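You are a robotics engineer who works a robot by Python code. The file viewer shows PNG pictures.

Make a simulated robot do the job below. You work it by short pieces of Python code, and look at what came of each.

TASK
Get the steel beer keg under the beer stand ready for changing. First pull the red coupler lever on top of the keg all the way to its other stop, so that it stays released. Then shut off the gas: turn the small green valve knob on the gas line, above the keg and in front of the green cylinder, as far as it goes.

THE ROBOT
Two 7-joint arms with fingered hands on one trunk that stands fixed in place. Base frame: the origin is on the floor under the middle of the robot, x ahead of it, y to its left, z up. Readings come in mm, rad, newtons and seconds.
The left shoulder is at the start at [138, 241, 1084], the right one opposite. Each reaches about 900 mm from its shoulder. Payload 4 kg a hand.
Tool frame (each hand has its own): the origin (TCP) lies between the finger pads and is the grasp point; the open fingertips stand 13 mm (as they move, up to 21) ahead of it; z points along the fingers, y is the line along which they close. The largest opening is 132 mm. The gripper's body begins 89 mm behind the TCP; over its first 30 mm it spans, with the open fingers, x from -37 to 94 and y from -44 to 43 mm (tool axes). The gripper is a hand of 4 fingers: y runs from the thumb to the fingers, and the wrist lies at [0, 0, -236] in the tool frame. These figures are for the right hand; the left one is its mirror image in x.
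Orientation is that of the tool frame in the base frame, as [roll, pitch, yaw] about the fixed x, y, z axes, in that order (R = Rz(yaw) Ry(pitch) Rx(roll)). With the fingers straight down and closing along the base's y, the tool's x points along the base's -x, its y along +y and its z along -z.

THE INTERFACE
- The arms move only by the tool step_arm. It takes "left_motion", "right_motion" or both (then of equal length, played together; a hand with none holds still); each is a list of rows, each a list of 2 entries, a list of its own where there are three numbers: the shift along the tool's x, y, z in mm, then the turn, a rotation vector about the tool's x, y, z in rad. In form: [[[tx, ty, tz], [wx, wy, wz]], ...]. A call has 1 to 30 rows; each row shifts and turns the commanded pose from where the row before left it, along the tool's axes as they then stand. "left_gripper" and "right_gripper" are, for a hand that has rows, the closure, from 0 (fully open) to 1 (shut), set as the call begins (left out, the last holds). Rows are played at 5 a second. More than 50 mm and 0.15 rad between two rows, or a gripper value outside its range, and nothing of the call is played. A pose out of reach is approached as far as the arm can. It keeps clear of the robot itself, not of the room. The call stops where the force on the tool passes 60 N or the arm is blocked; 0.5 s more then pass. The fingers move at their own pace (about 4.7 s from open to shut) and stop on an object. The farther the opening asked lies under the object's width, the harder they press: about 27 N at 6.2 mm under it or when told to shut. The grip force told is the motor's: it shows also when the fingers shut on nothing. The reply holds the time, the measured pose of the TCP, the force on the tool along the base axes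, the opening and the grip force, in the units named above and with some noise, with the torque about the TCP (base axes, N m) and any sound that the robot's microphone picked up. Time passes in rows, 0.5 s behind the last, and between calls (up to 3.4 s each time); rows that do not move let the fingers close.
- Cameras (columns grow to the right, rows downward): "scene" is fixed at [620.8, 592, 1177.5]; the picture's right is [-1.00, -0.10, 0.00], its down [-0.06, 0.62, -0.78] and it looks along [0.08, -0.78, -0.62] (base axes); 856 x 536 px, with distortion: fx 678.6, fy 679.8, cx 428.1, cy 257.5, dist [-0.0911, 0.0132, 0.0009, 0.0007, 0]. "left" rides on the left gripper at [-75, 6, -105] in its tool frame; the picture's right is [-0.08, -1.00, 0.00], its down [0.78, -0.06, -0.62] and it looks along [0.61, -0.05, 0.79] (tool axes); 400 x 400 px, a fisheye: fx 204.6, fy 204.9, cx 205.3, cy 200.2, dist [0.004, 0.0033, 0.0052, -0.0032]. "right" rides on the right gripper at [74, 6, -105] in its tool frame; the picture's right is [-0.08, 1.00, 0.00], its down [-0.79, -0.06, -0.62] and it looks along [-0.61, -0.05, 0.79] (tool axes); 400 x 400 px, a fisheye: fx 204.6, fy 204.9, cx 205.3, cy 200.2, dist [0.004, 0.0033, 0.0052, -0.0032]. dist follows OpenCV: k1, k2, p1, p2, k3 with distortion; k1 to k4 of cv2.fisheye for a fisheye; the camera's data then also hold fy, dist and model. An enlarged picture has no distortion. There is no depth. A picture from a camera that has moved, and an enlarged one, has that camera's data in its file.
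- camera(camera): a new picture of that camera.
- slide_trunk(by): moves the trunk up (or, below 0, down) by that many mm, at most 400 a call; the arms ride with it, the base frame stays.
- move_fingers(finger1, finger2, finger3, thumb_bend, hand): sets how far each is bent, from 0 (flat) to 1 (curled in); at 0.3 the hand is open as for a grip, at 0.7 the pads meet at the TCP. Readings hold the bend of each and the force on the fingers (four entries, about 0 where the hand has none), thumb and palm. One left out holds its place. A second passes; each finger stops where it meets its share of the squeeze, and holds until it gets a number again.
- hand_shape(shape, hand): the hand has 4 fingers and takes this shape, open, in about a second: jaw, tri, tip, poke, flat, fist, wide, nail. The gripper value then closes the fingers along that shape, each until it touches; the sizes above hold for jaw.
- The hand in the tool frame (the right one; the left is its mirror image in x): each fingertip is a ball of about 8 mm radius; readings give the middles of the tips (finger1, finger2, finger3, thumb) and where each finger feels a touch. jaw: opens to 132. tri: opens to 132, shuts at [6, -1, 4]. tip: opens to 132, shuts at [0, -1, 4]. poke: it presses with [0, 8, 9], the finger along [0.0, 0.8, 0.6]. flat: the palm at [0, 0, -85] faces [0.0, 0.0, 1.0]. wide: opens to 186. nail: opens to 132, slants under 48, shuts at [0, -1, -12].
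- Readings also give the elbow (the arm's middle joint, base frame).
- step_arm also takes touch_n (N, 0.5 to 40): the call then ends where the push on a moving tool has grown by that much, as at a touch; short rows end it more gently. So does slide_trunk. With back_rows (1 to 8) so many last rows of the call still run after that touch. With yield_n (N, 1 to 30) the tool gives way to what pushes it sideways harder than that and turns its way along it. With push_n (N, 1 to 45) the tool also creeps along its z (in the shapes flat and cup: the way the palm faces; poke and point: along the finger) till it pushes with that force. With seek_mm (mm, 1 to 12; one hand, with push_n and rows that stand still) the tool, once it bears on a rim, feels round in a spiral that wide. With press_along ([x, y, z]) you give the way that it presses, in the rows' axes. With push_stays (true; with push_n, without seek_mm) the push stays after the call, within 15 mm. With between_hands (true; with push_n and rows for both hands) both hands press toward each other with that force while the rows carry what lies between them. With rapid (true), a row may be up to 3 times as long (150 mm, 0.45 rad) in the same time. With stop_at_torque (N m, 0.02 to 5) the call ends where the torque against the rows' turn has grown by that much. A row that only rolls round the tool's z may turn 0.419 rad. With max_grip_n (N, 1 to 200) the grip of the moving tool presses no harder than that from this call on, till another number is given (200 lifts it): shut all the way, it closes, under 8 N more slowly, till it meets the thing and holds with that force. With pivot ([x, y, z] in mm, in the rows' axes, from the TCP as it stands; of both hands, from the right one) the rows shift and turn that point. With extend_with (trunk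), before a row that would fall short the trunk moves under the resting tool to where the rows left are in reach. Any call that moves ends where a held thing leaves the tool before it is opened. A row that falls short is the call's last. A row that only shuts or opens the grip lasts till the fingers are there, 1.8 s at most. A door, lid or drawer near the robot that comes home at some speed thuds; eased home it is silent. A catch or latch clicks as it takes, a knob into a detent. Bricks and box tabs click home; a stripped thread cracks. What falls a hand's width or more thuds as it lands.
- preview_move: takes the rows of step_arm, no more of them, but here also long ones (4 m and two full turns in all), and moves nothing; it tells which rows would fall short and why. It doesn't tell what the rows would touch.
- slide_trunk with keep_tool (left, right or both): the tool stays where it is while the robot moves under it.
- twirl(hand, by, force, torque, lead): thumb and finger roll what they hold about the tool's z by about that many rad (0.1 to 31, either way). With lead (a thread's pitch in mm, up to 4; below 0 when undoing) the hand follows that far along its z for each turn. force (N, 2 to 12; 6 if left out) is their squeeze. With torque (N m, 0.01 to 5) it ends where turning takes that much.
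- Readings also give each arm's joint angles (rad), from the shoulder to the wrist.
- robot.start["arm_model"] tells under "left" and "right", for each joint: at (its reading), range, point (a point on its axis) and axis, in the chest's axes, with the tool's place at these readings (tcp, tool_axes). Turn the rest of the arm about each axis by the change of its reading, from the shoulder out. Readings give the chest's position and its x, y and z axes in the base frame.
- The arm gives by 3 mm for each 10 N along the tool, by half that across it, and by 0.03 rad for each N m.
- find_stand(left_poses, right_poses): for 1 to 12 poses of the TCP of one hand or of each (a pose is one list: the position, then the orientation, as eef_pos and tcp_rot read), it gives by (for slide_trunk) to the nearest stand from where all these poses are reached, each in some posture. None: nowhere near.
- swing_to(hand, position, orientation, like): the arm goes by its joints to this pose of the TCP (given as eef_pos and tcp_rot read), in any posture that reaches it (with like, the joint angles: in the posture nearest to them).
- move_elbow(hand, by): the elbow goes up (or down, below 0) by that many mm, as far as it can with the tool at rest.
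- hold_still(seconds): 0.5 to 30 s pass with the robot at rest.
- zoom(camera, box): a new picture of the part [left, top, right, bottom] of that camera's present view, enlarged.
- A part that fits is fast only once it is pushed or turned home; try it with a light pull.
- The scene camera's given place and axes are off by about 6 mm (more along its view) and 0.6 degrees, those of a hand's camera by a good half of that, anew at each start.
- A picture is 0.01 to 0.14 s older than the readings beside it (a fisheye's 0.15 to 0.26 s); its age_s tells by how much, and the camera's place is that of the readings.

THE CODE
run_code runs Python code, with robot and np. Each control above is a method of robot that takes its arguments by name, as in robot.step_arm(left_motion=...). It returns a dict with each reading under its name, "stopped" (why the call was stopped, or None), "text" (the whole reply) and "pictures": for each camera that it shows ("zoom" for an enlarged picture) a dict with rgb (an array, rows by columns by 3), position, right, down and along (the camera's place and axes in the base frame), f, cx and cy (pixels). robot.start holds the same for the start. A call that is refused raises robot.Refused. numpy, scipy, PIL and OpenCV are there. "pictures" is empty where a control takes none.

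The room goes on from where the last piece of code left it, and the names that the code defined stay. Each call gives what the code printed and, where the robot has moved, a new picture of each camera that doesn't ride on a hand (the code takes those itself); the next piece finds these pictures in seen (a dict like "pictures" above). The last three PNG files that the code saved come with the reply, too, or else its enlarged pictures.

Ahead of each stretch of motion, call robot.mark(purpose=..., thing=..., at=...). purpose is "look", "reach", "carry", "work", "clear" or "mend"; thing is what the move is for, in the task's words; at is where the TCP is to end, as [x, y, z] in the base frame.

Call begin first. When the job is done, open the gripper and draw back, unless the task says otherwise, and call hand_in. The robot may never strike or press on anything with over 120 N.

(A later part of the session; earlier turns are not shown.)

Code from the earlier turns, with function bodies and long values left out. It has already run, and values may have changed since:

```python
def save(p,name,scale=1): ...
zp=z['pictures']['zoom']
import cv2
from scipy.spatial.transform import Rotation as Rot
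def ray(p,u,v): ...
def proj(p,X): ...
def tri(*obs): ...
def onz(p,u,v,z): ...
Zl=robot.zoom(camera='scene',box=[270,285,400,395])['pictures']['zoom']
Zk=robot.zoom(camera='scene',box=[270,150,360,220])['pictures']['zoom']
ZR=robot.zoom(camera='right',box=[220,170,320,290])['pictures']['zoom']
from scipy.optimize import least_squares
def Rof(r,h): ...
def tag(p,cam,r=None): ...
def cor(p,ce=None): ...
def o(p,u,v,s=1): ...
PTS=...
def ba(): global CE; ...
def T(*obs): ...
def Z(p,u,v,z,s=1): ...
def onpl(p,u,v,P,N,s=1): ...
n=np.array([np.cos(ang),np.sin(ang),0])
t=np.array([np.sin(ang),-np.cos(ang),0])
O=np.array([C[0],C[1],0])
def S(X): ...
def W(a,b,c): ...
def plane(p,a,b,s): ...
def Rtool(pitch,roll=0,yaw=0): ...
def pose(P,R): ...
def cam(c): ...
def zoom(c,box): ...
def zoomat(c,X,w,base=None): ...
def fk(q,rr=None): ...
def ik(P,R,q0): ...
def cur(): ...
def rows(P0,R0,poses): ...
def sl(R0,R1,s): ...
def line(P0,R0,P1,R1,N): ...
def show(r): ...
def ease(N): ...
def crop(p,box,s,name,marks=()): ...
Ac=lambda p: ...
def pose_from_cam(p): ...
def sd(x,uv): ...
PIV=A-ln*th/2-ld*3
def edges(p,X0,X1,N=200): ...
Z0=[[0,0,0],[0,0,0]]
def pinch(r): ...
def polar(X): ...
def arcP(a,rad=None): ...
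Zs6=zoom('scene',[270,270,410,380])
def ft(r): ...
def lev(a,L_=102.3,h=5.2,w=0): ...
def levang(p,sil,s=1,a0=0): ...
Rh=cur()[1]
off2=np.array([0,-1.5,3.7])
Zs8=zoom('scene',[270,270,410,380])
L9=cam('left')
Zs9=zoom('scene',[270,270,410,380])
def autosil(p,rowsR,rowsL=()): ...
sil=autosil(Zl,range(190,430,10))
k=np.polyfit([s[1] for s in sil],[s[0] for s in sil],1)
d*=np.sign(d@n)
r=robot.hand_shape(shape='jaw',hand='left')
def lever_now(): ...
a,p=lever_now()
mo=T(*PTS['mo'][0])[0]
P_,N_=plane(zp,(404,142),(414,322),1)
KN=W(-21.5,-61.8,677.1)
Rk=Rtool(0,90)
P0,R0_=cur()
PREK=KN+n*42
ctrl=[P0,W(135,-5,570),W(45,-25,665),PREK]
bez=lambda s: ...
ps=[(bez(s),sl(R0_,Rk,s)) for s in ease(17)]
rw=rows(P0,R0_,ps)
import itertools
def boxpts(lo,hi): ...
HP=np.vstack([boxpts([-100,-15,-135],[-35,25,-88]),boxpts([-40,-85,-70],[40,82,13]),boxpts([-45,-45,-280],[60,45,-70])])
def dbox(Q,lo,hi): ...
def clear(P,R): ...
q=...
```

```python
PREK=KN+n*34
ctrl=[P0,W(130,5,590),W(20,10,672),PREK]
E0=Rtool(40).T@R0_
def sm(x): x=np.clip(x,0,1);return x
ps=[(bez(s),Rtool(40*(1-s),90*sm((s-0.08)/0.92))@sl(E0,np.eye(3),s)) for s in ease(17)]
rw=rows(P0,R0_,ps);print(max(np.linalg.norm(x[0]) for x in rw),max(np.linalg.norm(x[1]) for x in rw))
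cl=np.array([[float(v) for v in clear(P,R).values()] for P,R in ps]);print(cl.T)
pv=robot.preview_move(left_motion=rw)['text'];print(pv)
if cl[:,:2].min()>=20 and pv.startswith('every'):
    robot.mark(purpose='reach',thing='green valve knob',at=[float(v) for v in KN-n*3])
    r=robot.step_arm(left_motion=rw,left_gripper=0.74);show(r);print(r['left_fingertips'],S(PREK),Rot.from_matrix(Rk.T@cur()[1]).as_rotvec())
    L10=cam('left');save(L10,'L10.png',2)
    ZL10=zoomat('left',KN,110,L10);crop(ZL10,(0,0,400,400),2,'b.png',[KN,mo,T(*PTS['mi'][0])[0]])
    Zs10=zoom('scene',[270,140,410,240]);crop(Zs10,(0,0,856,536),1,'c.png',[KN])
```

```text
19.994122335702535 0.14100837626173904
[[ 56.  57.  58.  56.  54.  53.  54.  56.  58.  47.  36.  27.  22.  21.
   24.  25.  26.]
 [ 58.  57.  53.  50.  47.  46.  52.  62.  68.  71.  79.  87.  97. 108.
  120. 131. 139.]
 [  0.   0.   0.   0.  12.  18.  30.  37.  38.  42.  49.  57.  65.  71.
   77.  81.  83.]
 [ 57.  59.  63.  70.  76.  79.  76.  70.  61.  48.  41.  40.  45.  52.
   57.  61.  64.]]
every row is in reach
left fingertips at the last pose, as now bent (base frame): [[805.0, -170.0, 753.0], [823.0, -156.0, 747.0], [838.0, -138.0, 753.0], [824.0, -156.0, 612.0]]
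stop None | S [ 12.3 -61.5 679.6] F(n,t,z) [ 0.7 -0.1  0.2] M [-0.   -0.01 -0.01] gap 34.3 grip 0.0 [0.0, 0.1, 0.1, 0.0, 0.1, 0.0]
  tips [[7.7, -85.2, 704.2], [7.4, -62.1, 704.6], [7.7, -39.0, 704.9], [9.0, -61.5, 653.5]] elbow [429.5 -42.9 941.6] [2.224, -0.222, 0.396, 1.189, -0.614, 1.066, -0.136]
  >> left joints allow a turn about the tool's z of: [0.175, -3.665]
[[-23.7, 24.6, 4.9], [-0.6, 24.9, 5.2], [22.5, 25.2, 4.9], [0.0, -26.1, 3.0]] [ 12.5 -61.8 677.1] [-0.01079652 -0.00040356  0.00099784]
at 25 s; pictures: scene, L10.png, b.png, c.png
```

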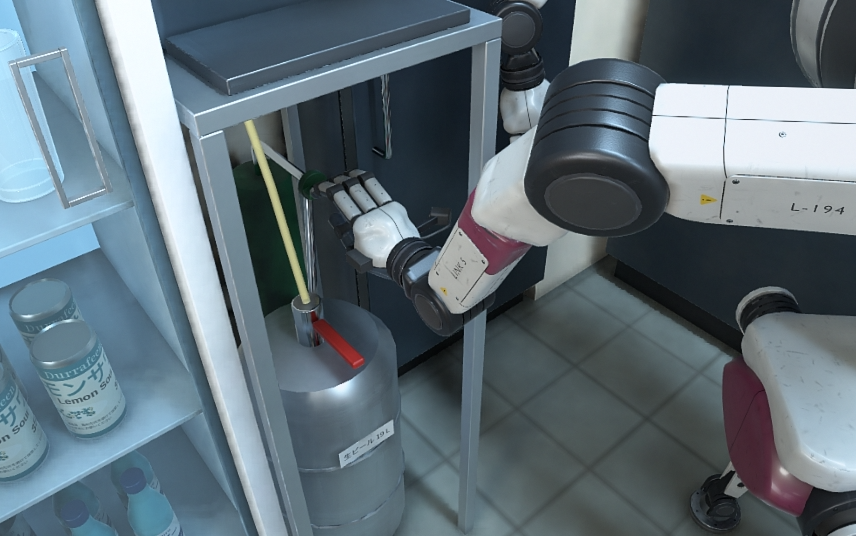

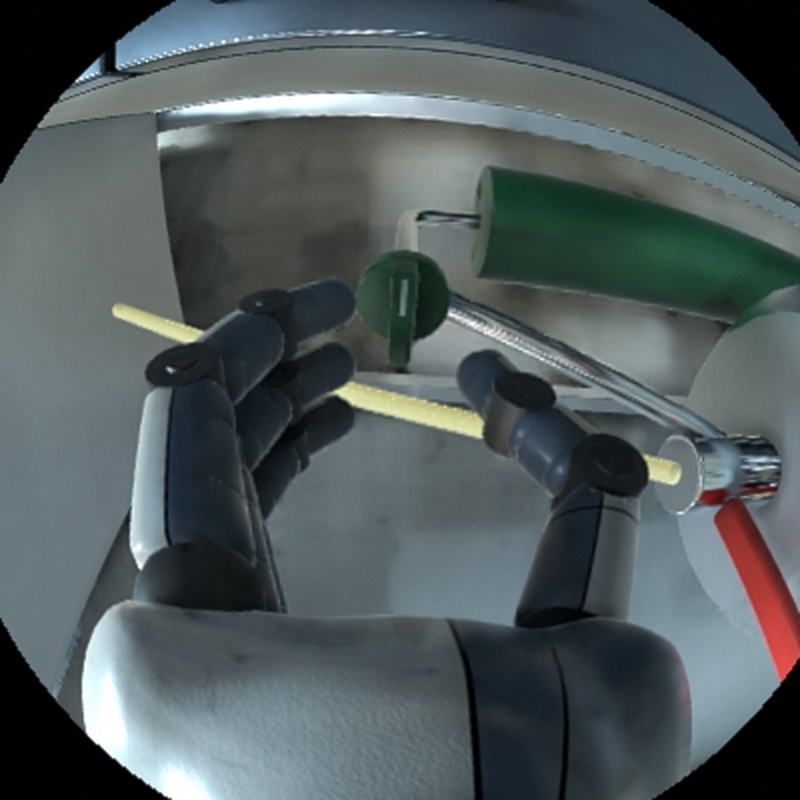

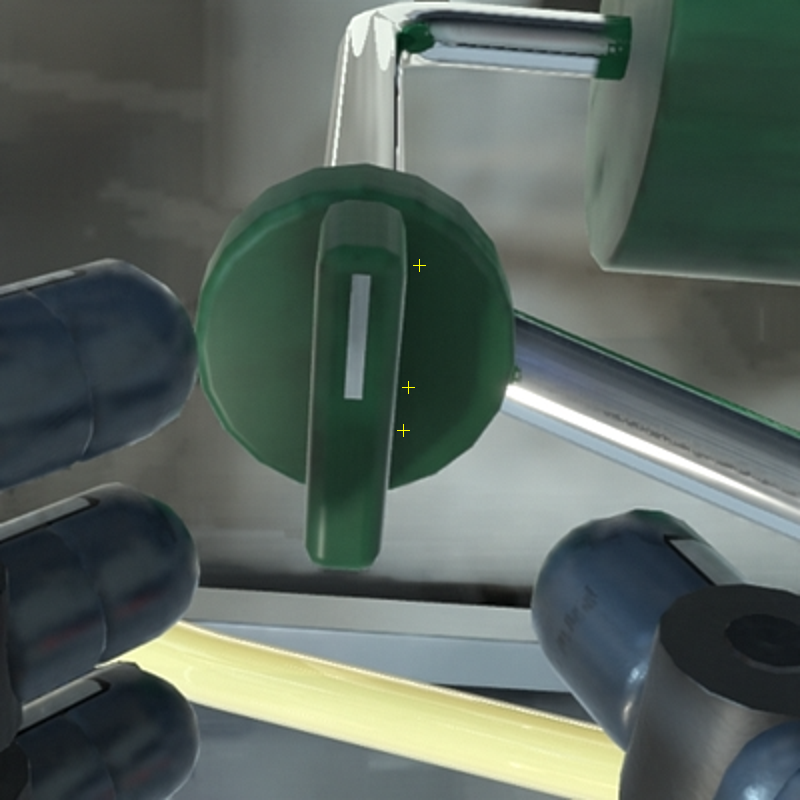

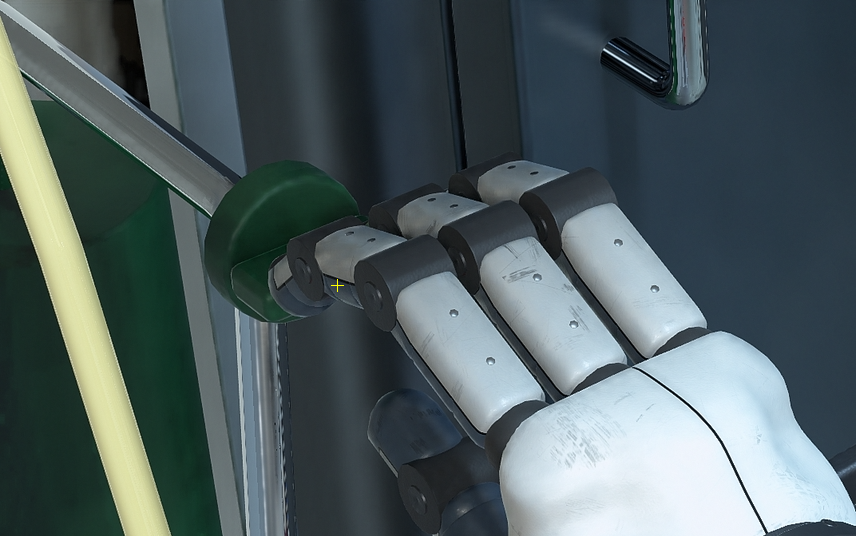

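```python
P,R=cur();print('cam in tool',R.T@(L10['position']-P),R.T@(cor(L10)['position']-P))
tips=[P+R@np.array(x) for x in r['left_fingertips']]
print([(proj(cor(ZL10),X)*2).round() for X in tips],ZL10['f'])
# camera pose relative to the fingertips
obs=[(112,345),(122,560),(133,730),(618,600)]
def mk(e):
    q=dict(ZL10);q['position']=P+R@(np.array([-75,6,-105])+e[:3]);D=Rot.from_rotvec(R@e[3:]*.001).as_matrix()
    for k in('right','down','along'): q[k]=D@ZL10[k]
    return q
print('nominal',[(proj(mk(np.zeros(6)),X)*2).round() for X in tips])
s=least_squares(lambda e:np.r_[np.concatenate([(proj(mk(e),X)*2-uv)/8 for X,uv in zip(tips,obs)]),e[:3]/2.5,e[3:]/4.5],np.zeros(6));print(s.x.round(1),s.fun.round(1))
for nm,q in(('ba',cor(ZL10)),('nom',mk(np.zeros(6))),('tips',mk(s.x))):
    a=tri((q,361/2,274/2),(cor(Zk),581,292));b=tri((q,353/2,399/2),(cor(Zk),513,320))
    print(nm,S(a[0]),a[1],S(b[0]),b[1])
    for uv in[(361,274),(353,399),(343,566)]:
        aa,d=ray(q,uv[0]/2,uv[1]/2);print('   on plane',S(aa+d*((KN-aa)@n)/(d@n)))
for w in(0.5,1.0,1.7,2.5,-1.7,-3.1): print(w,robot.preview_move(left_motion=[[[0,0,37],[0,0,0]],[[0,0,0],[0,0,w]]])['text'].split('left fingertips')[0])
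```

```text
cam in tool [ -74.56624899    5.80838921 -104.98979535] [ -73.38554355    6.01793747 -108.78787959]
[array([122., 322.]), array([129., 542.]), array([133., 723.]), array([640., 591.])] 674.6
nominal [array([118., 353.]), array([125., 573.]), array([130., 754.]), array([644., 624.])]
[-0.9 -1.  -4.   0.8  1.   0.8] [ 0.1 -0.5 -0.2 -0.4 -0.9  0.5  1.   0.7 -0.3 -0.4 -1.6  0.2  0.2  0.2]
ba [-17.6 -80.1 681.7] [2.0, 2.0] [-17.7 -65.7 681.6] [1.9, 1.9]
   on plane [-21.5 -80.  683.2]
   on plane [-21.5 -65.2 683.2]
   on plane [-21.5 -42.3 683. ]
nom [-19.4 -81.6 681.2] [2.9, 2.9] [-19.7 -67.2 681.1] [2.9, 2.9]
   on plane [-21.5 -82.7 683.5]
   on plane [-21.5 -68.3 683.4]
   on plane [-21.5 -45.9 683.2]
tips [-19.3 -81.2 680.6] [2.2, 2.2] [-19.3 -66.7 680.6] [2.1, 2.1]
   on plane [-21.5 -81.9 682.3]
   on plane [-21.5 -67.  682.2]
   on plane [-21.5 -44.  682. ]
0.5 every row is in reach

1.0 every row is in reach

1.7 every row is in reach

2.5 every row is in reach

-1.7 every row is in reach

-3.1 every row is in reach
at 25 s; pictures: scene
```

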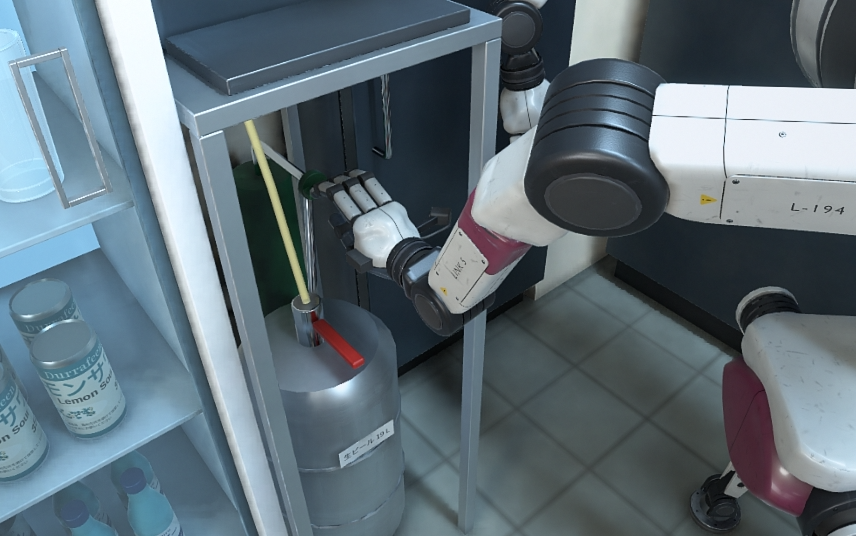

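```python
P0,R0_=cur();GK=W(-22,-62.3,682.3)
r=robot.step_arm(left_motion=rows(P0,R0_,[(P0+(GK-P0)*s,sl(R0_,Rk,s)) for s in ease(7)]),left_gripper=0.83,touch_n=4);show(r);print(Rot.from_matrix(Rk.T@cur()[1]).as_rotvec())
L11=cam('left');ZL11=zoomat('left',GK,110,L11);P,R=cur()
crop(ZL11,(0,0,400,400),2,'b.png',[P+R@np.array(x) for x in r['left_fingertips']]+[P+R@np.array([x,0,-2]) for x in(-20,-5.5,0,20)])
Zs11=zoom('scene',[270,140,410,240]);crop(Zs11,(0,0,856,536),1,'c.png',[KN])
```

```text
stop None | S [-20.6 -62.4 681.7] F(n,t,z) [-0.  -0.4  0. ] M [-0.01  0.    0.03] gap 22.8 grip 0.1 [0.0, 0.0, 0.1, 0.1, 0.0, 0.0]
  tips [[-25.8, -85.3, 700.8], [-25.5, -61.9, 701.1], [-25.7, -39.1, 700.4], [-24.0, -63.4, 661.9]] elbow [424.8 -51.5 922. ] [2.157, -0.239, 0.464, 1.012, -0.665, 0.929, -0.12]
  >> left joints allow a turn about the tool's z of: [0.175, -3.665]
[ 0.00020127  0.00160153 -0.00300016]
at 27 s; pictures: scene, b.png, c.png
```

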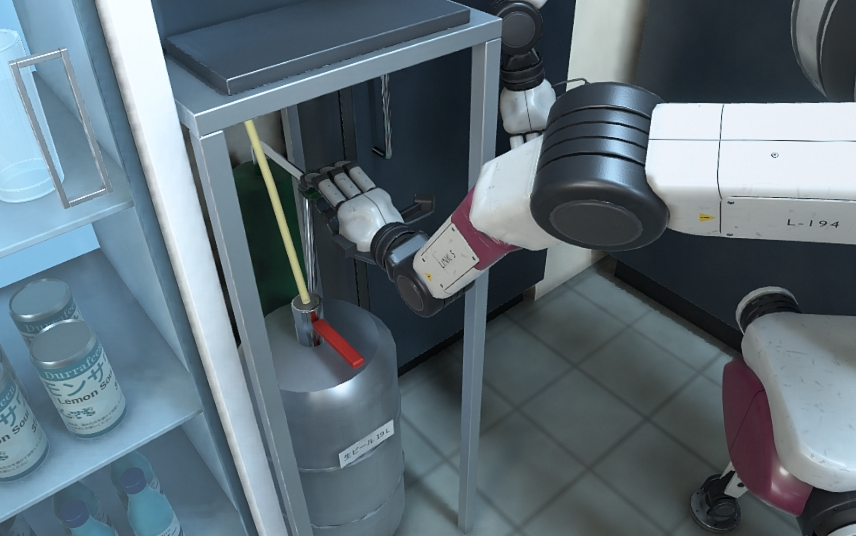

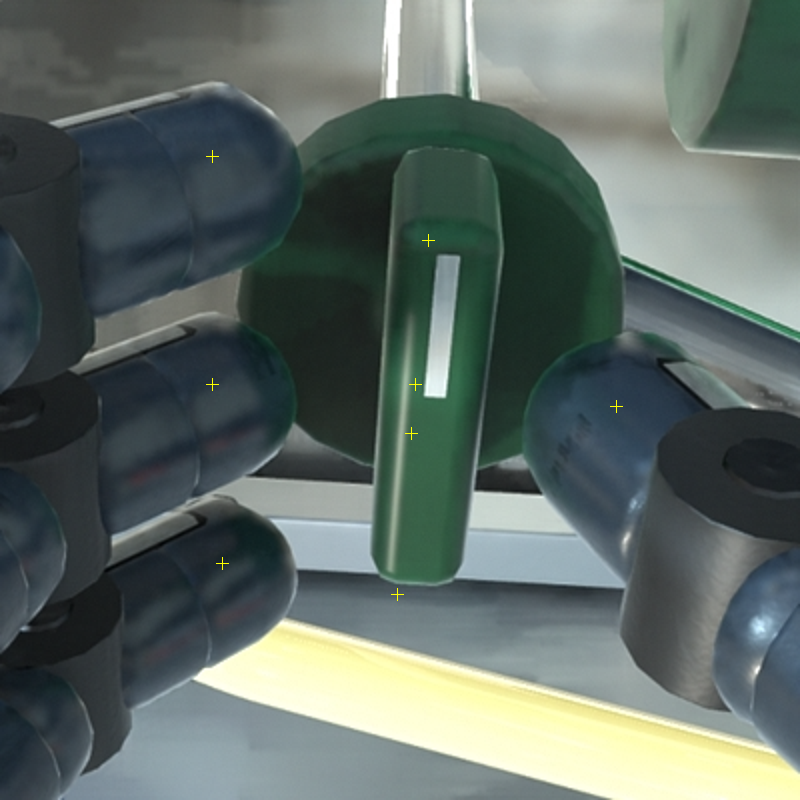

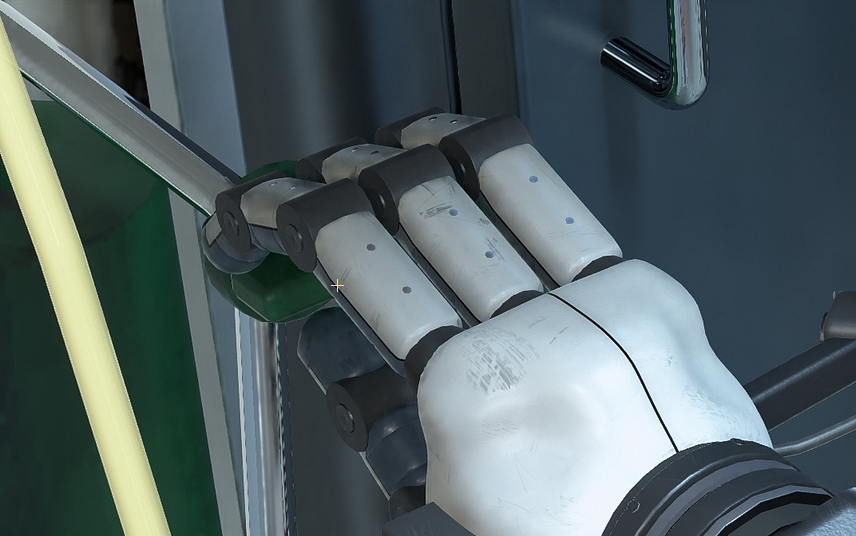

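```python
def angw(p,a,b,s): 
    d1=ray(p,*o(p,*a,s)[1:])[1];d2=ray(p,*o(p,*b,s)[1:])[1];return np.arccos(d1@d2)
print(ZL10['f'],ZL11['f'])
a10=angw(ZL10,(198,320),(514,345),2);a11=angw(ZL11,(237,290),(624,300),2);print(a10,a11)
pp=np.array([S(onpl(Zk,u,v,W(-38.6,0,0),n)) for u,v in[(520,228),(515,205),(480,347),(445,375),(410,384),(375,378),(335,300),(345,250),(380,198),(440,175)]])
s=least_squares(lambda x:np.hypot(pp[:,1]-x[0],pp[:,2]-x[1])-x[2],[-60,677,20]);print(s.x,s.fun.round(1))
P,R=cur()
for e in(np.zeros(3),np.array([-0.9,-1,-4.]),np.array([1.2,0.2,-3.8])):
    q=dict(cor(ZL11));q['position']=P+R@(np.array([-75,6,-105])+e)
    for zt in(-3,0,3):
        X=[]
        for uv in[(448,255),(435,397)]:
            aa,d=ray(q,*o(q,*uv,2)[1:]);X.append(R.T@(aa+d*((P+R[:,2]*zt-aa)@R[:,2])/(d@R[:,2])-P))
        c=X[0]+np.array([19.8,0,17.2+4]);D=np.linalg.norm(c-(np.array([-75,6,-105])+e))
        print(e,zt,X[0].round(1),X[1].round(1),'len',np.linalg.norm(X[0]-X[1]).round(2),'disc',(2*D*np.tan(a11/2)).round(1))
```

```text
674.6 696.9
0.22627987926932938 0.272663601743103
[-60.64971061 680.10406275  20.38400493] [-0.6  0.3 -0.5  0.4  0.4  0.2 -0.9 -0.3  0.9 -0. ]
[0. 0. 0.] -3 [-22.6   0.   -3. ] [-8.9 -0.  -3. ] len 13.7 disc 39.2
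[0. 0. 0.] 0 [-21.1  -0.1   0. ] [-7.  -0.2  0. ] len 14.1 disc 40.1
[0. 0. 0.] 3 [-19.6  -0.3   3. ] [-5.1 -0.4  3. ] len 14.51 disc 41.1
[-0.9 -1.  -4. ] -3 [-21.5  -1.2  -3. ] [-7.3 -1.3 -3. ] len 14.24 disc 40.4
[-0.9 -1.  -4. ] 0 [-19.9  -1.4   0. ] [-5.3 -1.4 -0. ] len 14.64 disc 41.4
[-0.9 -1.  -4. ] 3 [-18.4  -1.5   3. ] [-3.4 -1.6  3. ] len 15.04 disc 42.3
[ 1.2  0.2 -3.8] -3 [-19.5   0.   -3. ] [-5.3 -0.  -3. ] len 14.21 disc 40.4
[ 1.2  0.2 -3.8] 0 [-18.   -0.2  -0. ] [-3.3 -0.2  0. ] len 14.61 disc 41.3
[ 1.2  0.2 -3.8] 3 [-16.4  -0.3   3. ] [-1.4 -0.4  3. ] len 15.02 disc 42.2
at 27 s; pictures: none, as the robot has not moved
```

```python
r=robot.step_arm(left_motion=[[[0,-0.4,1.0],[0,0,0]],[[0,-0.4,1.0],[0,0,0]],Z0,Z0,Z0],left_gripper=1.0);show(r);print(r['left_fingertips'])
def roll(r): return round(float(np.degrees(Rot.from_matrix(Rk.T@Rof(r,'left')).as_rotvec()[2])),1)
def look(name='b.png'):
    p=zoom('left',[150,130,260,240]);save(p,name,2);return p
look('a.png')
robot.mark(purpose='work',thing='green valve knob',at=r['left_eef_pos'])
if r['left_finger_gap']>4 and r['left_finger forces'][4]>8:
    r=robot.step_arm(left_motion=[[[0,0,0],[0,0,0.06]]]*7,stop_at_torque=0.35);show(r);print(roll(r),r['left_fingertips'])
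    look()
```

```text
stop None | S [-24.  -62.9 680.1] F(n,t,z) [-2.6  0.9  0.6] M [ 0.04 -0.04 -0.02] gap 7.6 grip 27.0 [7.9, 7.8, 8.1, 0.0, 22.9, 0.0]
  tips [[-28.7, -87.0, 690.0], [-28.9, -63.0, 690.7], [-29.4, -39.8, 688.5], [-26.2, -62.5, 668.3]] elbow [421.9 -52.  916.3] [2.147, -0.244, 0.463, 0.988, -0.67, 0.918, -0.112]
  >> left_touch: [[-23.2, 4.5, 5.7], [0.4, 5.3, 4.7], [18.6, 5.3, 5.6], [-0.3, -4.8, 2.1]]
  >> left joints allow a turn about the tool's z of: [0.175, -3.491]
[[-24.1, 9.8, 4.6], [-0.1, 10.6, 4.9], [23.1, 8.5, 5.4], [0.5, -11.8, 2.1]]
stop stopped in row 5 (left hand): the torque grew by the amount asked; the commanded pose is now the measured one | S [-24.1 -62.3 680.8] F(n,t,z) [-0.4  0.6 -0.5] M [ 0.25 -0.07 -0.04] gap 7.3 grip 27.4 [11.0, 10.2, 5.3, 0.0, 27.2, 0.0]
  tips [[-29.0, -87.5, 689.5], [-29.0, -64.6, 691.2], [-28.3, -41.5, 690.7], [-27.0, -59.7, 669.1]] elbow [424.4 -53.2 917.4] [2.142, -0.241, 0.468, 0.984, -0.684, 0.913, -0.316]
  >> left_touch: [[-20.3, 9.3, 5.0], [-1.5, 4.8, 5.1], [21.2, -0.3, 3.5], [0.9, -6.3, 2.9]]
  >> left joints allow a turn about the tool's z of: [0.175, -3.84]
  >> stopped in row 5 (left hand): the torque grew by the amount asked; the commanded pose is now the measured one
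11.6 [[-22.9, 13.6, 5.0], [-0.1, 10.6, 4.9], [22.4, 5.5, 4.1], [0.2, -12.0, 2.9]]
at 30 s; pictures: scene, a.png, b.png
```

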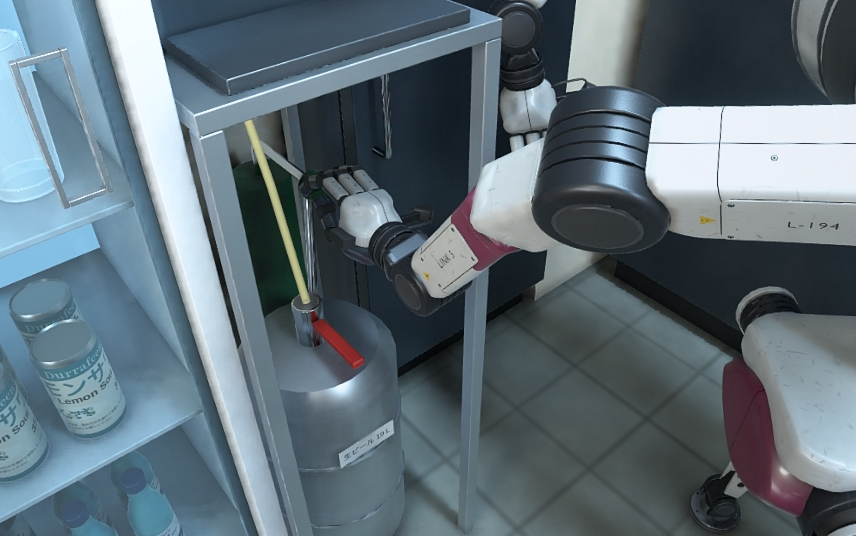

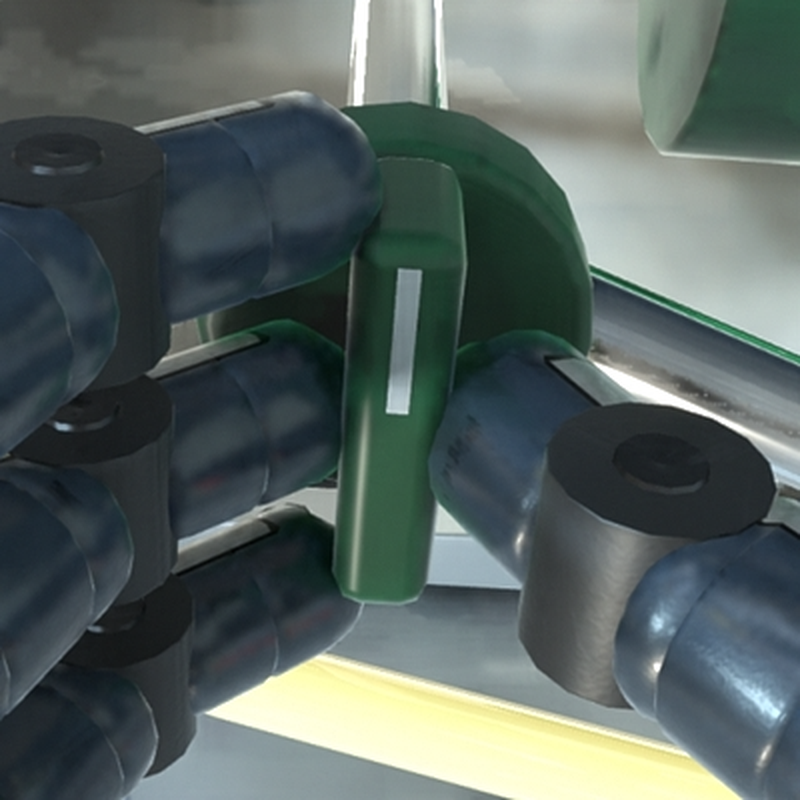

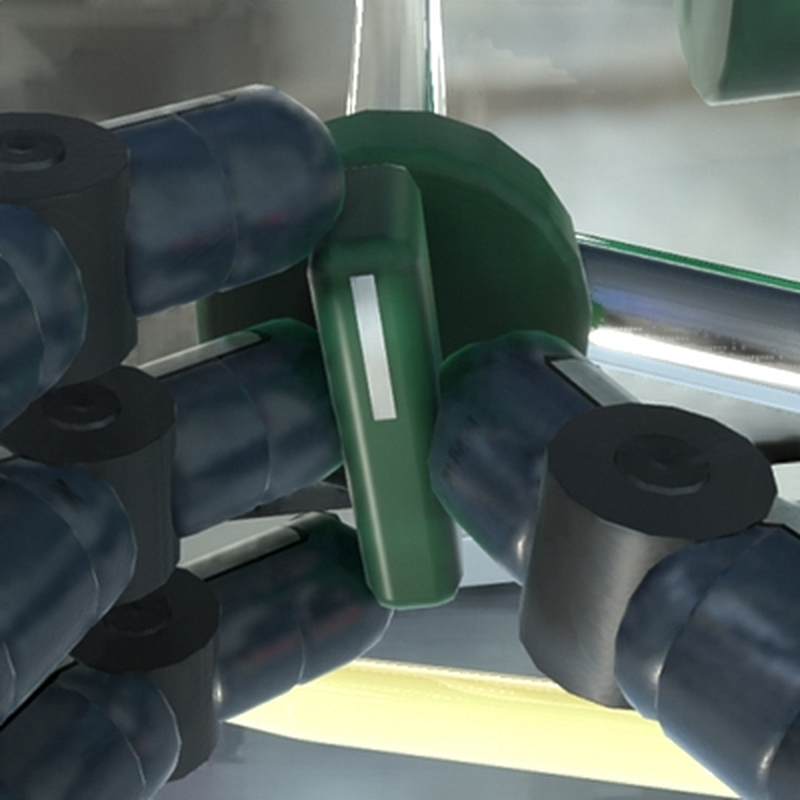

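```python
r=robot.step_arm(left_motion=[[[0,0,0],[0,0,-0.09]]]*8,stop_at_torque=0.6);show(r);print(roll(r),r['left_fingertips'])
look()
Zs12=zoom('scene',[270,140,410,240]);save(Zs12,'c.png')
```

```text
stop None | S [-23.8 -61.1 677.5] F(n,t,z) [-3.   3.4 -0.1] M [-0.31 -0.04  0.03] gap 6.5 grip 26.7 [2.8, 16.3, 6.3, 0.1, 26.7, 0.0]
  tips [[-25.3, -79.5, 692.5], [-28.6, -55.3, 687.0], [-27.7, -37.5, 672.2], [-25.6, -66.5, 668.3]] elbow [439.8 -32.8 903. ] [2.093, -0.162, 0.639, 0.983, -0.798, 0.843, 0.293]
  >> left_touch: [[-20.6, -1.6, 1.9], [2.1, 6.6, 5.0], [18.0, 4.7, 4.1], [-1.8, -6.3, 2.3]]
  >> left joints allow a turn about the tool's z of: [0.873, -2.967]
-28.8 [[-23.4, 4.3, 1.5], [0.5, 11.1, 4.8], [23.2, 6.7, 3.9], [-0.3, -10.7, 1.9]]
at 32 s; pictures: scene, b.png, c.png
```

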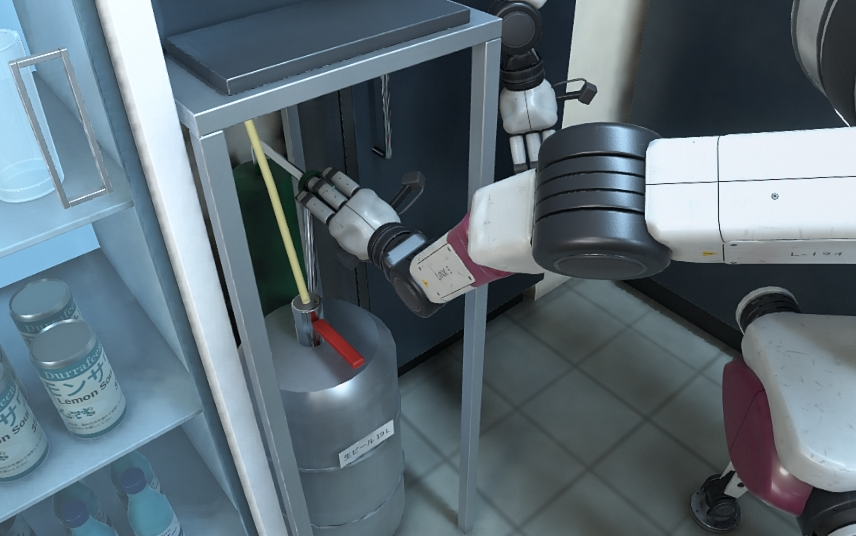

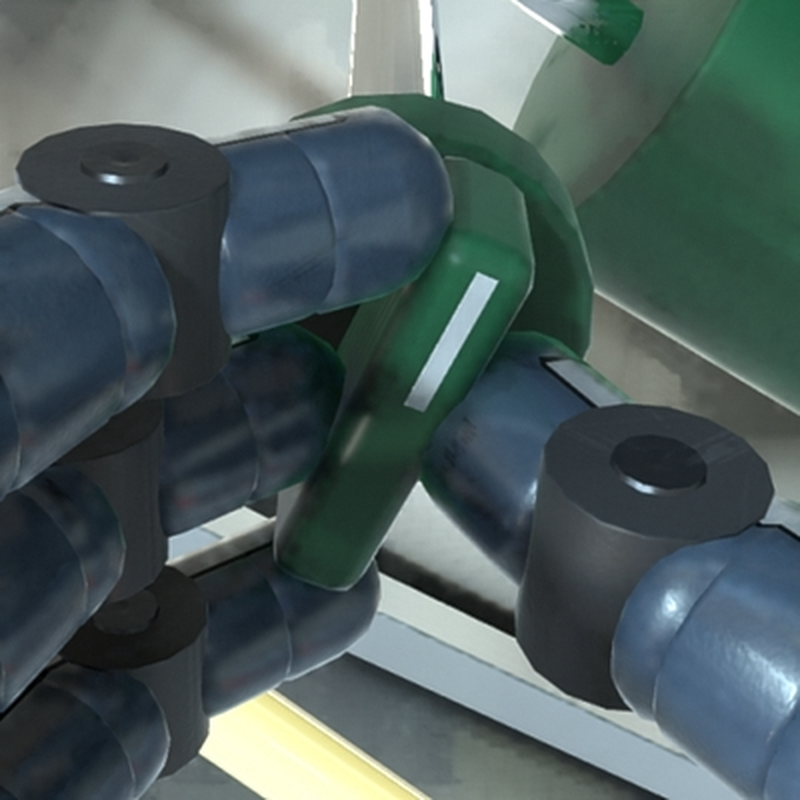

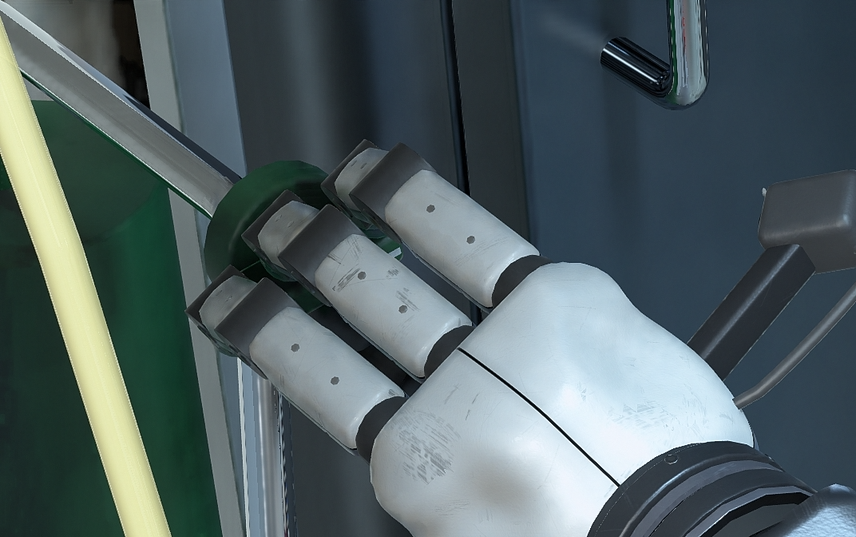

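```python
pk=look()
P,R=cur()
def markang(p,a,b,R):
    q=cor(p);X=[]
    for uv in(a,b):
        d=R.T@ray(q,*o(q,*uv,2)[1:])[1];c=np.array([-75,5.5,-108.5]);X.append(c+d*(-3-c[2])/d[2])
    d=X[1]-X[0];return round(float(np.degrees(np.arctan2(d[1],d[0]))),1),X[0].round(1),X[1].round(1)
print('start',markang(pk,(409,269),(397,414),R))
print('cw 11.6',markang(pk,(361,276),(385,419),R))
print('ccw -28.8',markang(pk,(487,277),(415,409),R))
print(S(onpl(Zs12,400,251,KN,n)),S(mo))
crop(Zs12,(330,190,470,310),6,'c.png',[mo])
```

```text
start (-0.3, array([-19. ,   0.6,  -3. ]), array([-4.2,  0.5, -3. ]))
cw 11.6 (-11.9, array([-18. ,   4.6,  -3. ]), array([-3.6,  1.5, -3. ]))
ccw -28.8 (19.8, array([-18.7,  -6.1,  -3. ]), array([-4.9, -1.1, -3. ]))
[-21.5 -81.2 679.5] [-21.4 -81.5 677.1]
at 32 s; pictures: b.png, c.png
```

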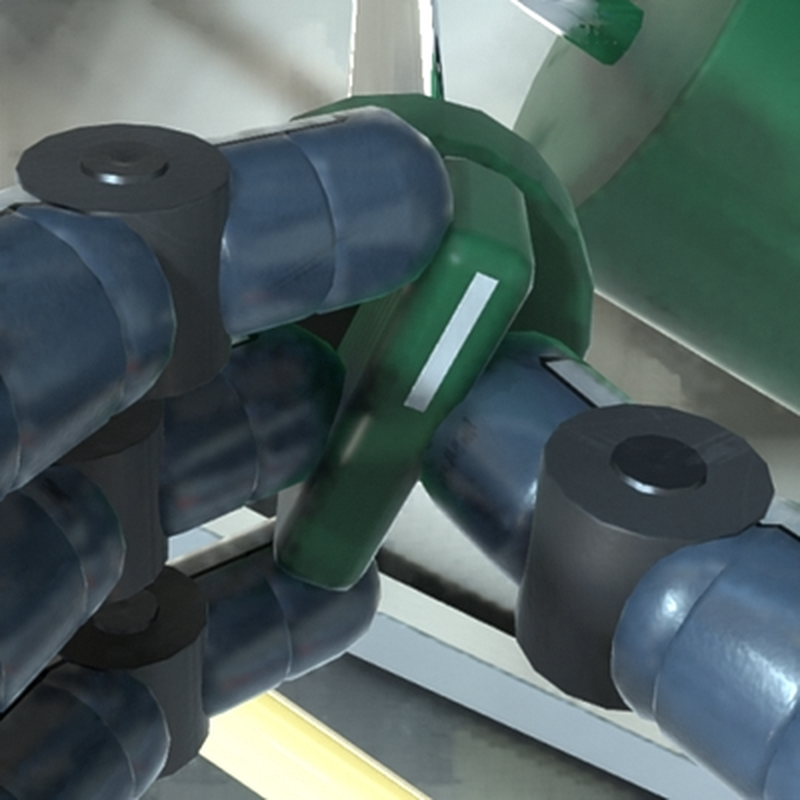

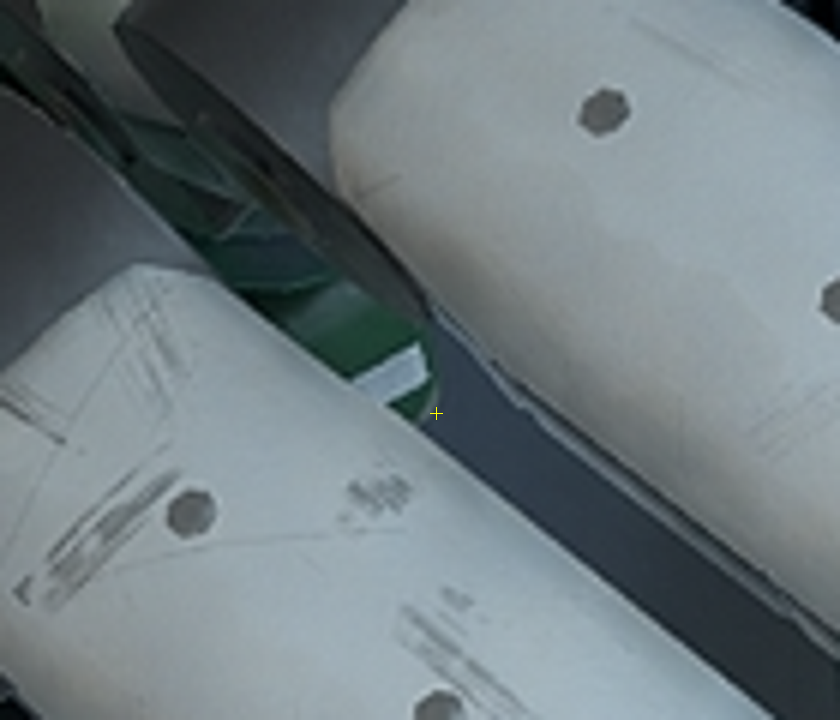

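```python
r=robot.step_arm(left_motion=[[[0.1,0,0.1],[0,0,-0.1]]]*8,stop_at_torque=0.35);show(r);print(roll(r),r['left_fingertips'])
pk=look()
def automark(p):
    im=p['rgb'].astype(float);g=(im[...,1]-im[...,2]>6)&(im[...,1]-im[...,0]>12)
    m=((im.min(2)>95)&~g).astype(np.uint8);N_,lab,st,ce=cv2.connectedComponentsWithStats(m);best=None
    for i in range(1,N_):
        if 200<st[i,4]<1600:
            mk_=(lab==i).astype(np.uint8);ring=(cv2.dilate(mk_,np.ones((13,13)))-cv2.dilate(mk_,np.ones((5,5))))>0;sc=g[ring].mean()
            if best is None or sc>best[0]: best=(sc,i)
    if best is None: return None
    vv,uu=np.where(lab==best[1]);X=np.c_[uu,vv].astype(float);c=X.mean(0);d=np.linalg.svd(X-c,full_matrices=False)[2][0];d*=np.sign(d[1]);s_=(X-c)@d
    return markang(p,2*(c+d*s_.min()),2*(c+d*s_.max()),cur()[1]),best[0]
print(automark(pk))
Zs13=zoom('scene',[270,140,410,240]);save(Zs13,'c.png')
```

```text
stop None | S [-23.1 -62.4 678.1] F(n,t,z) [ 0.4 -0.3 -2. ] M [-0.3  -0.02  0.04] gap 6.5 grip 26.8 [1.9, 17.0, 7.4, 0.1, 28.0, 0.0]
  tips [[-26.9, -65.1, 700.5], [-27.9, -51.6, 680.6], [-26.9, -49.7, 657.6], [-25.0, -72.8, 675.5]] elbow [453.4 -21.9 882. ] [2.025, -0.093, 0.824, 0.983, -0.913, 0.766, 0.986]
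  >> left_touch: [[-21.7, -2.3, 3.4], [2.4, 6.8, 4.2], [17.8, 4.7, 4.3], [-1.5, -6.4, 2.3]]
  >> left joints allow a turn about the tool's z of: [1.745, -2.269]
-74.4 [[-22.3, 3.5, 3.7], [0.5, 11.1, 4.8], [23.2, 6.7, 3.9], [-0.3, -10.7, 1.9]]
((20.8, array([-18.9,  -6.3,  -3. ]), array([-5.1, -1.1, -3. ])), np.float64(1.0))
at 34 s; pictures: scene, b.png, c.png
```

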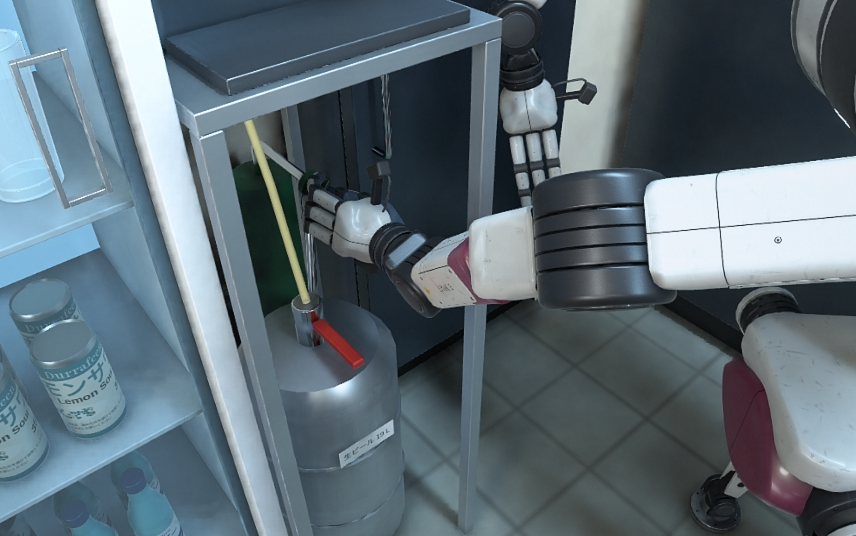

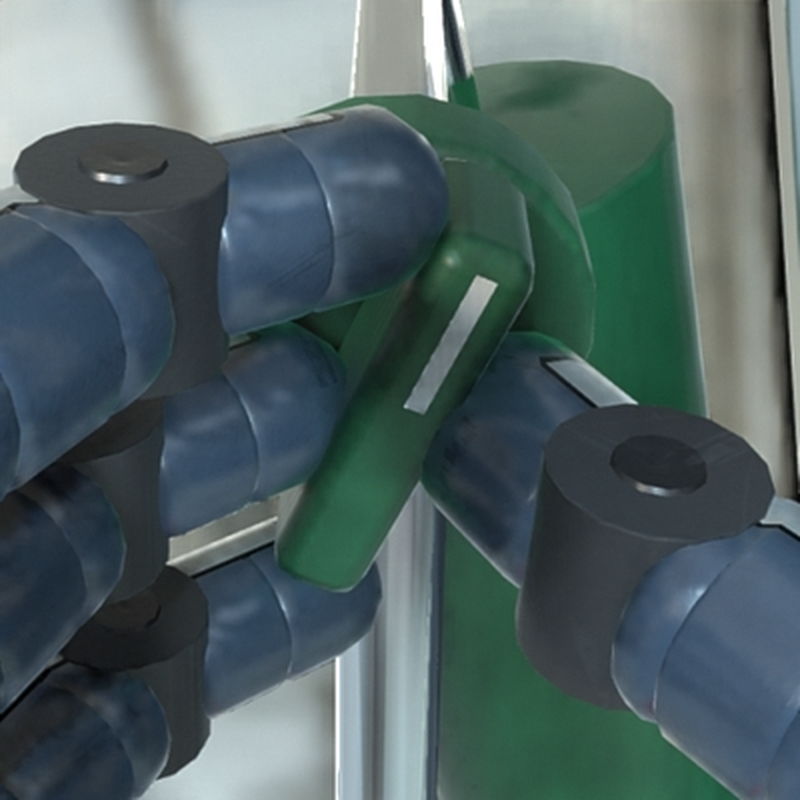

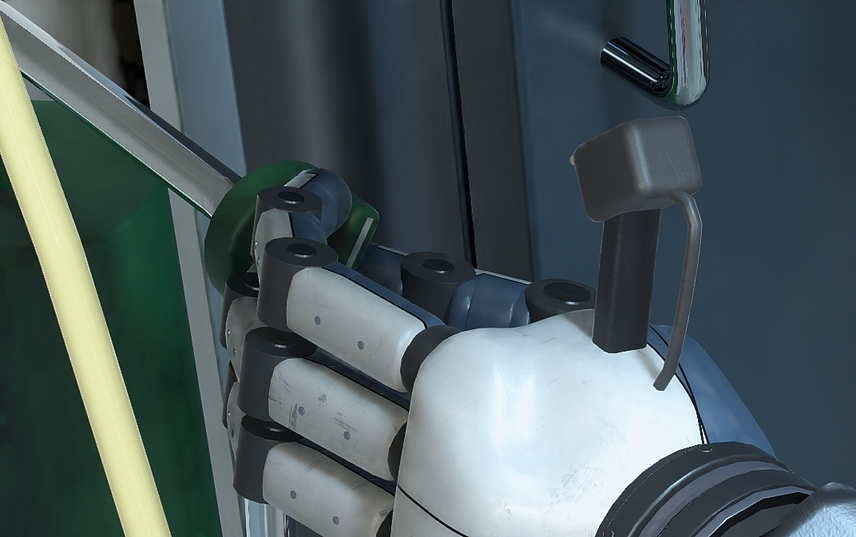

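```python
r=robot.step_arm(left_motion=[[[0,0,0],[0,0,-0.1]]]*6+[[[0,0,0],[0,0,-0.06]]]*5,stop_at_torque=0.25);show(r);print(roll(r),r['left_fingertips'])
pk=look();print(automark(pk))
Zs14=zoom('scene',[270,140,410,240]);save(Zs14,'c.png')
```

```text
stop stopped in row 10 (left hand): the torque grew by the amount asked; the commanded pose is now the measured one | S [-23.5 -64.3 677. ] F(n,t,z) [ 1.8 -1.8 -0.2] M [-0.39  0.04  0.08] gap 6.9 grip 26.5 [3.2, 22.9, 7.0, 0.1, 31.0, 0.0]
  tips [[-25.2, -51.9, 697.0], [-28.8, -53.4, 671.3], [-29.4, -66.9, 653.3], [-25.4, -73.7, 682.1]] elbow [468.7 -17.5 868.4] [1.955, -0.047, 0.977, 0.972, -1.031, 0.696, 1.67]
  >> left_touch: [[-19.5, -3.5, 1.5], [1.7, 7.8, 4.3], [18.4, 5.3, 5.0], [-3.1, -6.9, 1.4]]
  >> left joints allow a turn about the tool's z of: [2.269, -1.396]
  >> stopped in row 10 (left hand): the torque grew by the amount asked; the commanded pose is now the measured one
-117.0 [[-23.4, 2.0, 1.6], [0.1, 12.3, 5.2], [22.3, 8.4, 5.8], [-0.3, -10.7, 1.9]]
((15.9, array([-39.6,  30.3,  -3. ]), array([-29. ,  33.4,  -3. ])), np.float64(1.0))
at 37 s; pictures: scene, b.png, c.png
```

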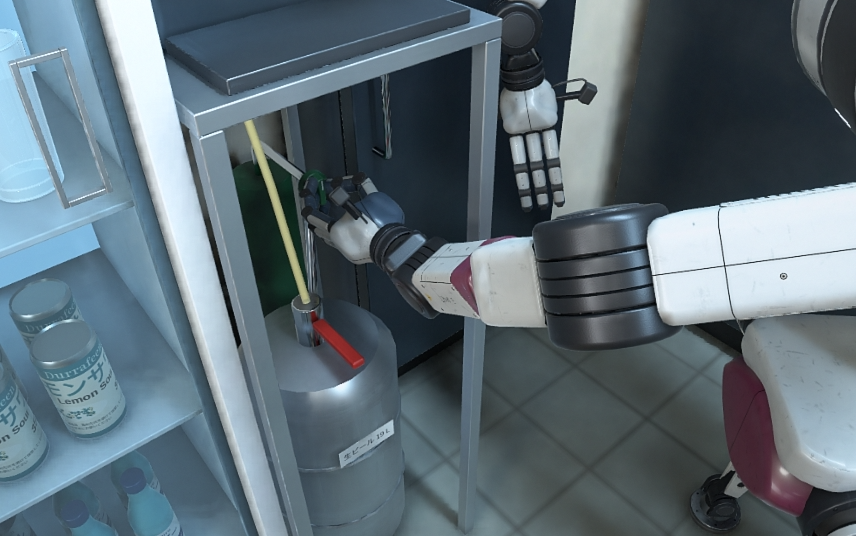

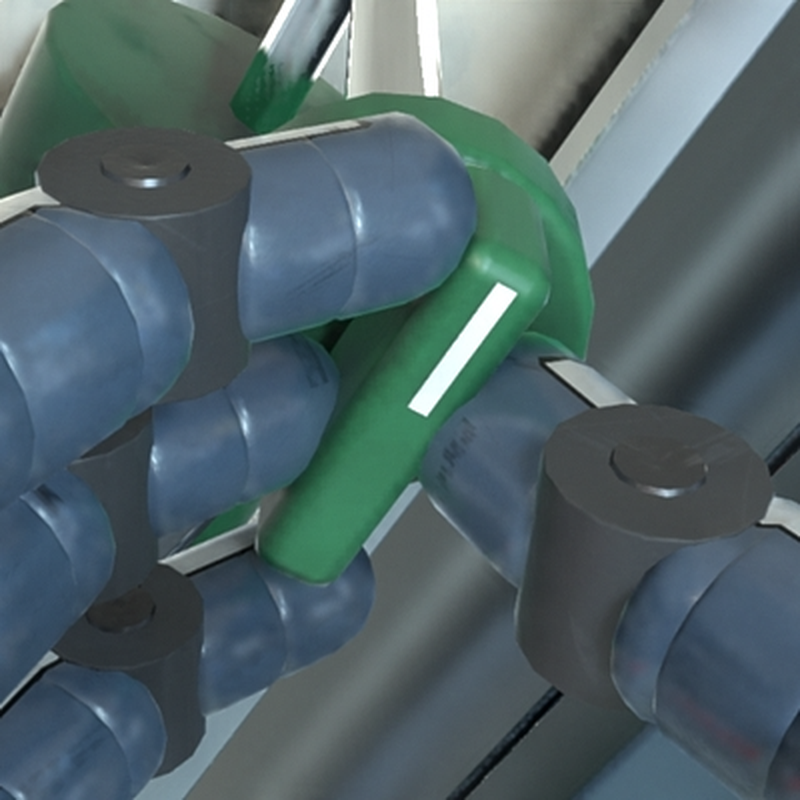

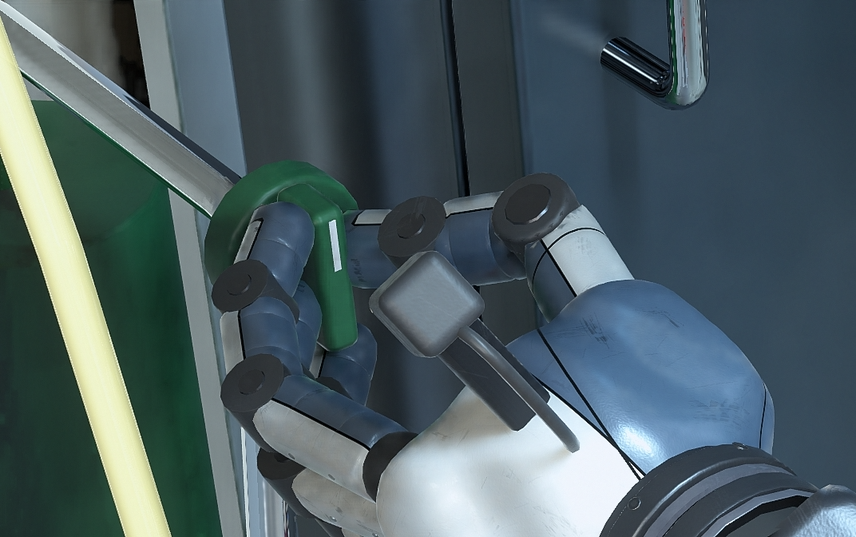

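```python
lag=markang(pk,(507,287),(418,412),cur()[1])[0];print('knob by hand camera',roll(r)+lag)
a=onpl(Zs14,333,221,KN,n);b=onpl(Zs14,338,270,KN,n);d=a-b;print('by scene',np.degrees(np.arctan2(d[2],-d@t)))
P0,R0_=cur();END=W(290,-5,680);Re=Rtool(30,-10)
ctrl=[P0,P0+n*110,W(120,-5,680),END]
ss=ease(15)
ps=[(bez(s),sl(R0_,Re,float(np.clip((s-0.15)/0.85,0,1)))) for s in ss]
rw=[Z0]*4+rows(P0,R0_,[(P0+n*3,R0_)]+ps)
cl=np.array([[float(v) for v in clear(P,R).values()] for P,R in ps]);print(cl.min(0))
pv=robot.preview_move(left_motion=rw)['text'];print(pv)
if abs(roll(r)+lag+90)<2.5 and pv.startswith('every') and cl.min()>20:
    robot.mark(purpose='clear',thing='green valve knob',at=[float(v) for v in END])
    r=robot.step_arm(left_motion=rw,left_gripper=0.4);show(r)
    ang,p=lever_now();print('lever',ang);save(p,'a.png')
    Zk2=zoom('scene',[270,150,360,220]);save(Zk2,'c.png')
```

```text
knob by hand camera -90.9
by scene 88.78185423011362
[14. 57. 95. 76.]
every row is in reach
left fingertips at the last pose, as now bent (base frame): [[678.0, 80.0, 700.0], [675.0, 90.0, 678.0], [661.0, 93.0, 659.0], [658.0, 75.0, 683.0]]
at 37 s; pictures: scene
```

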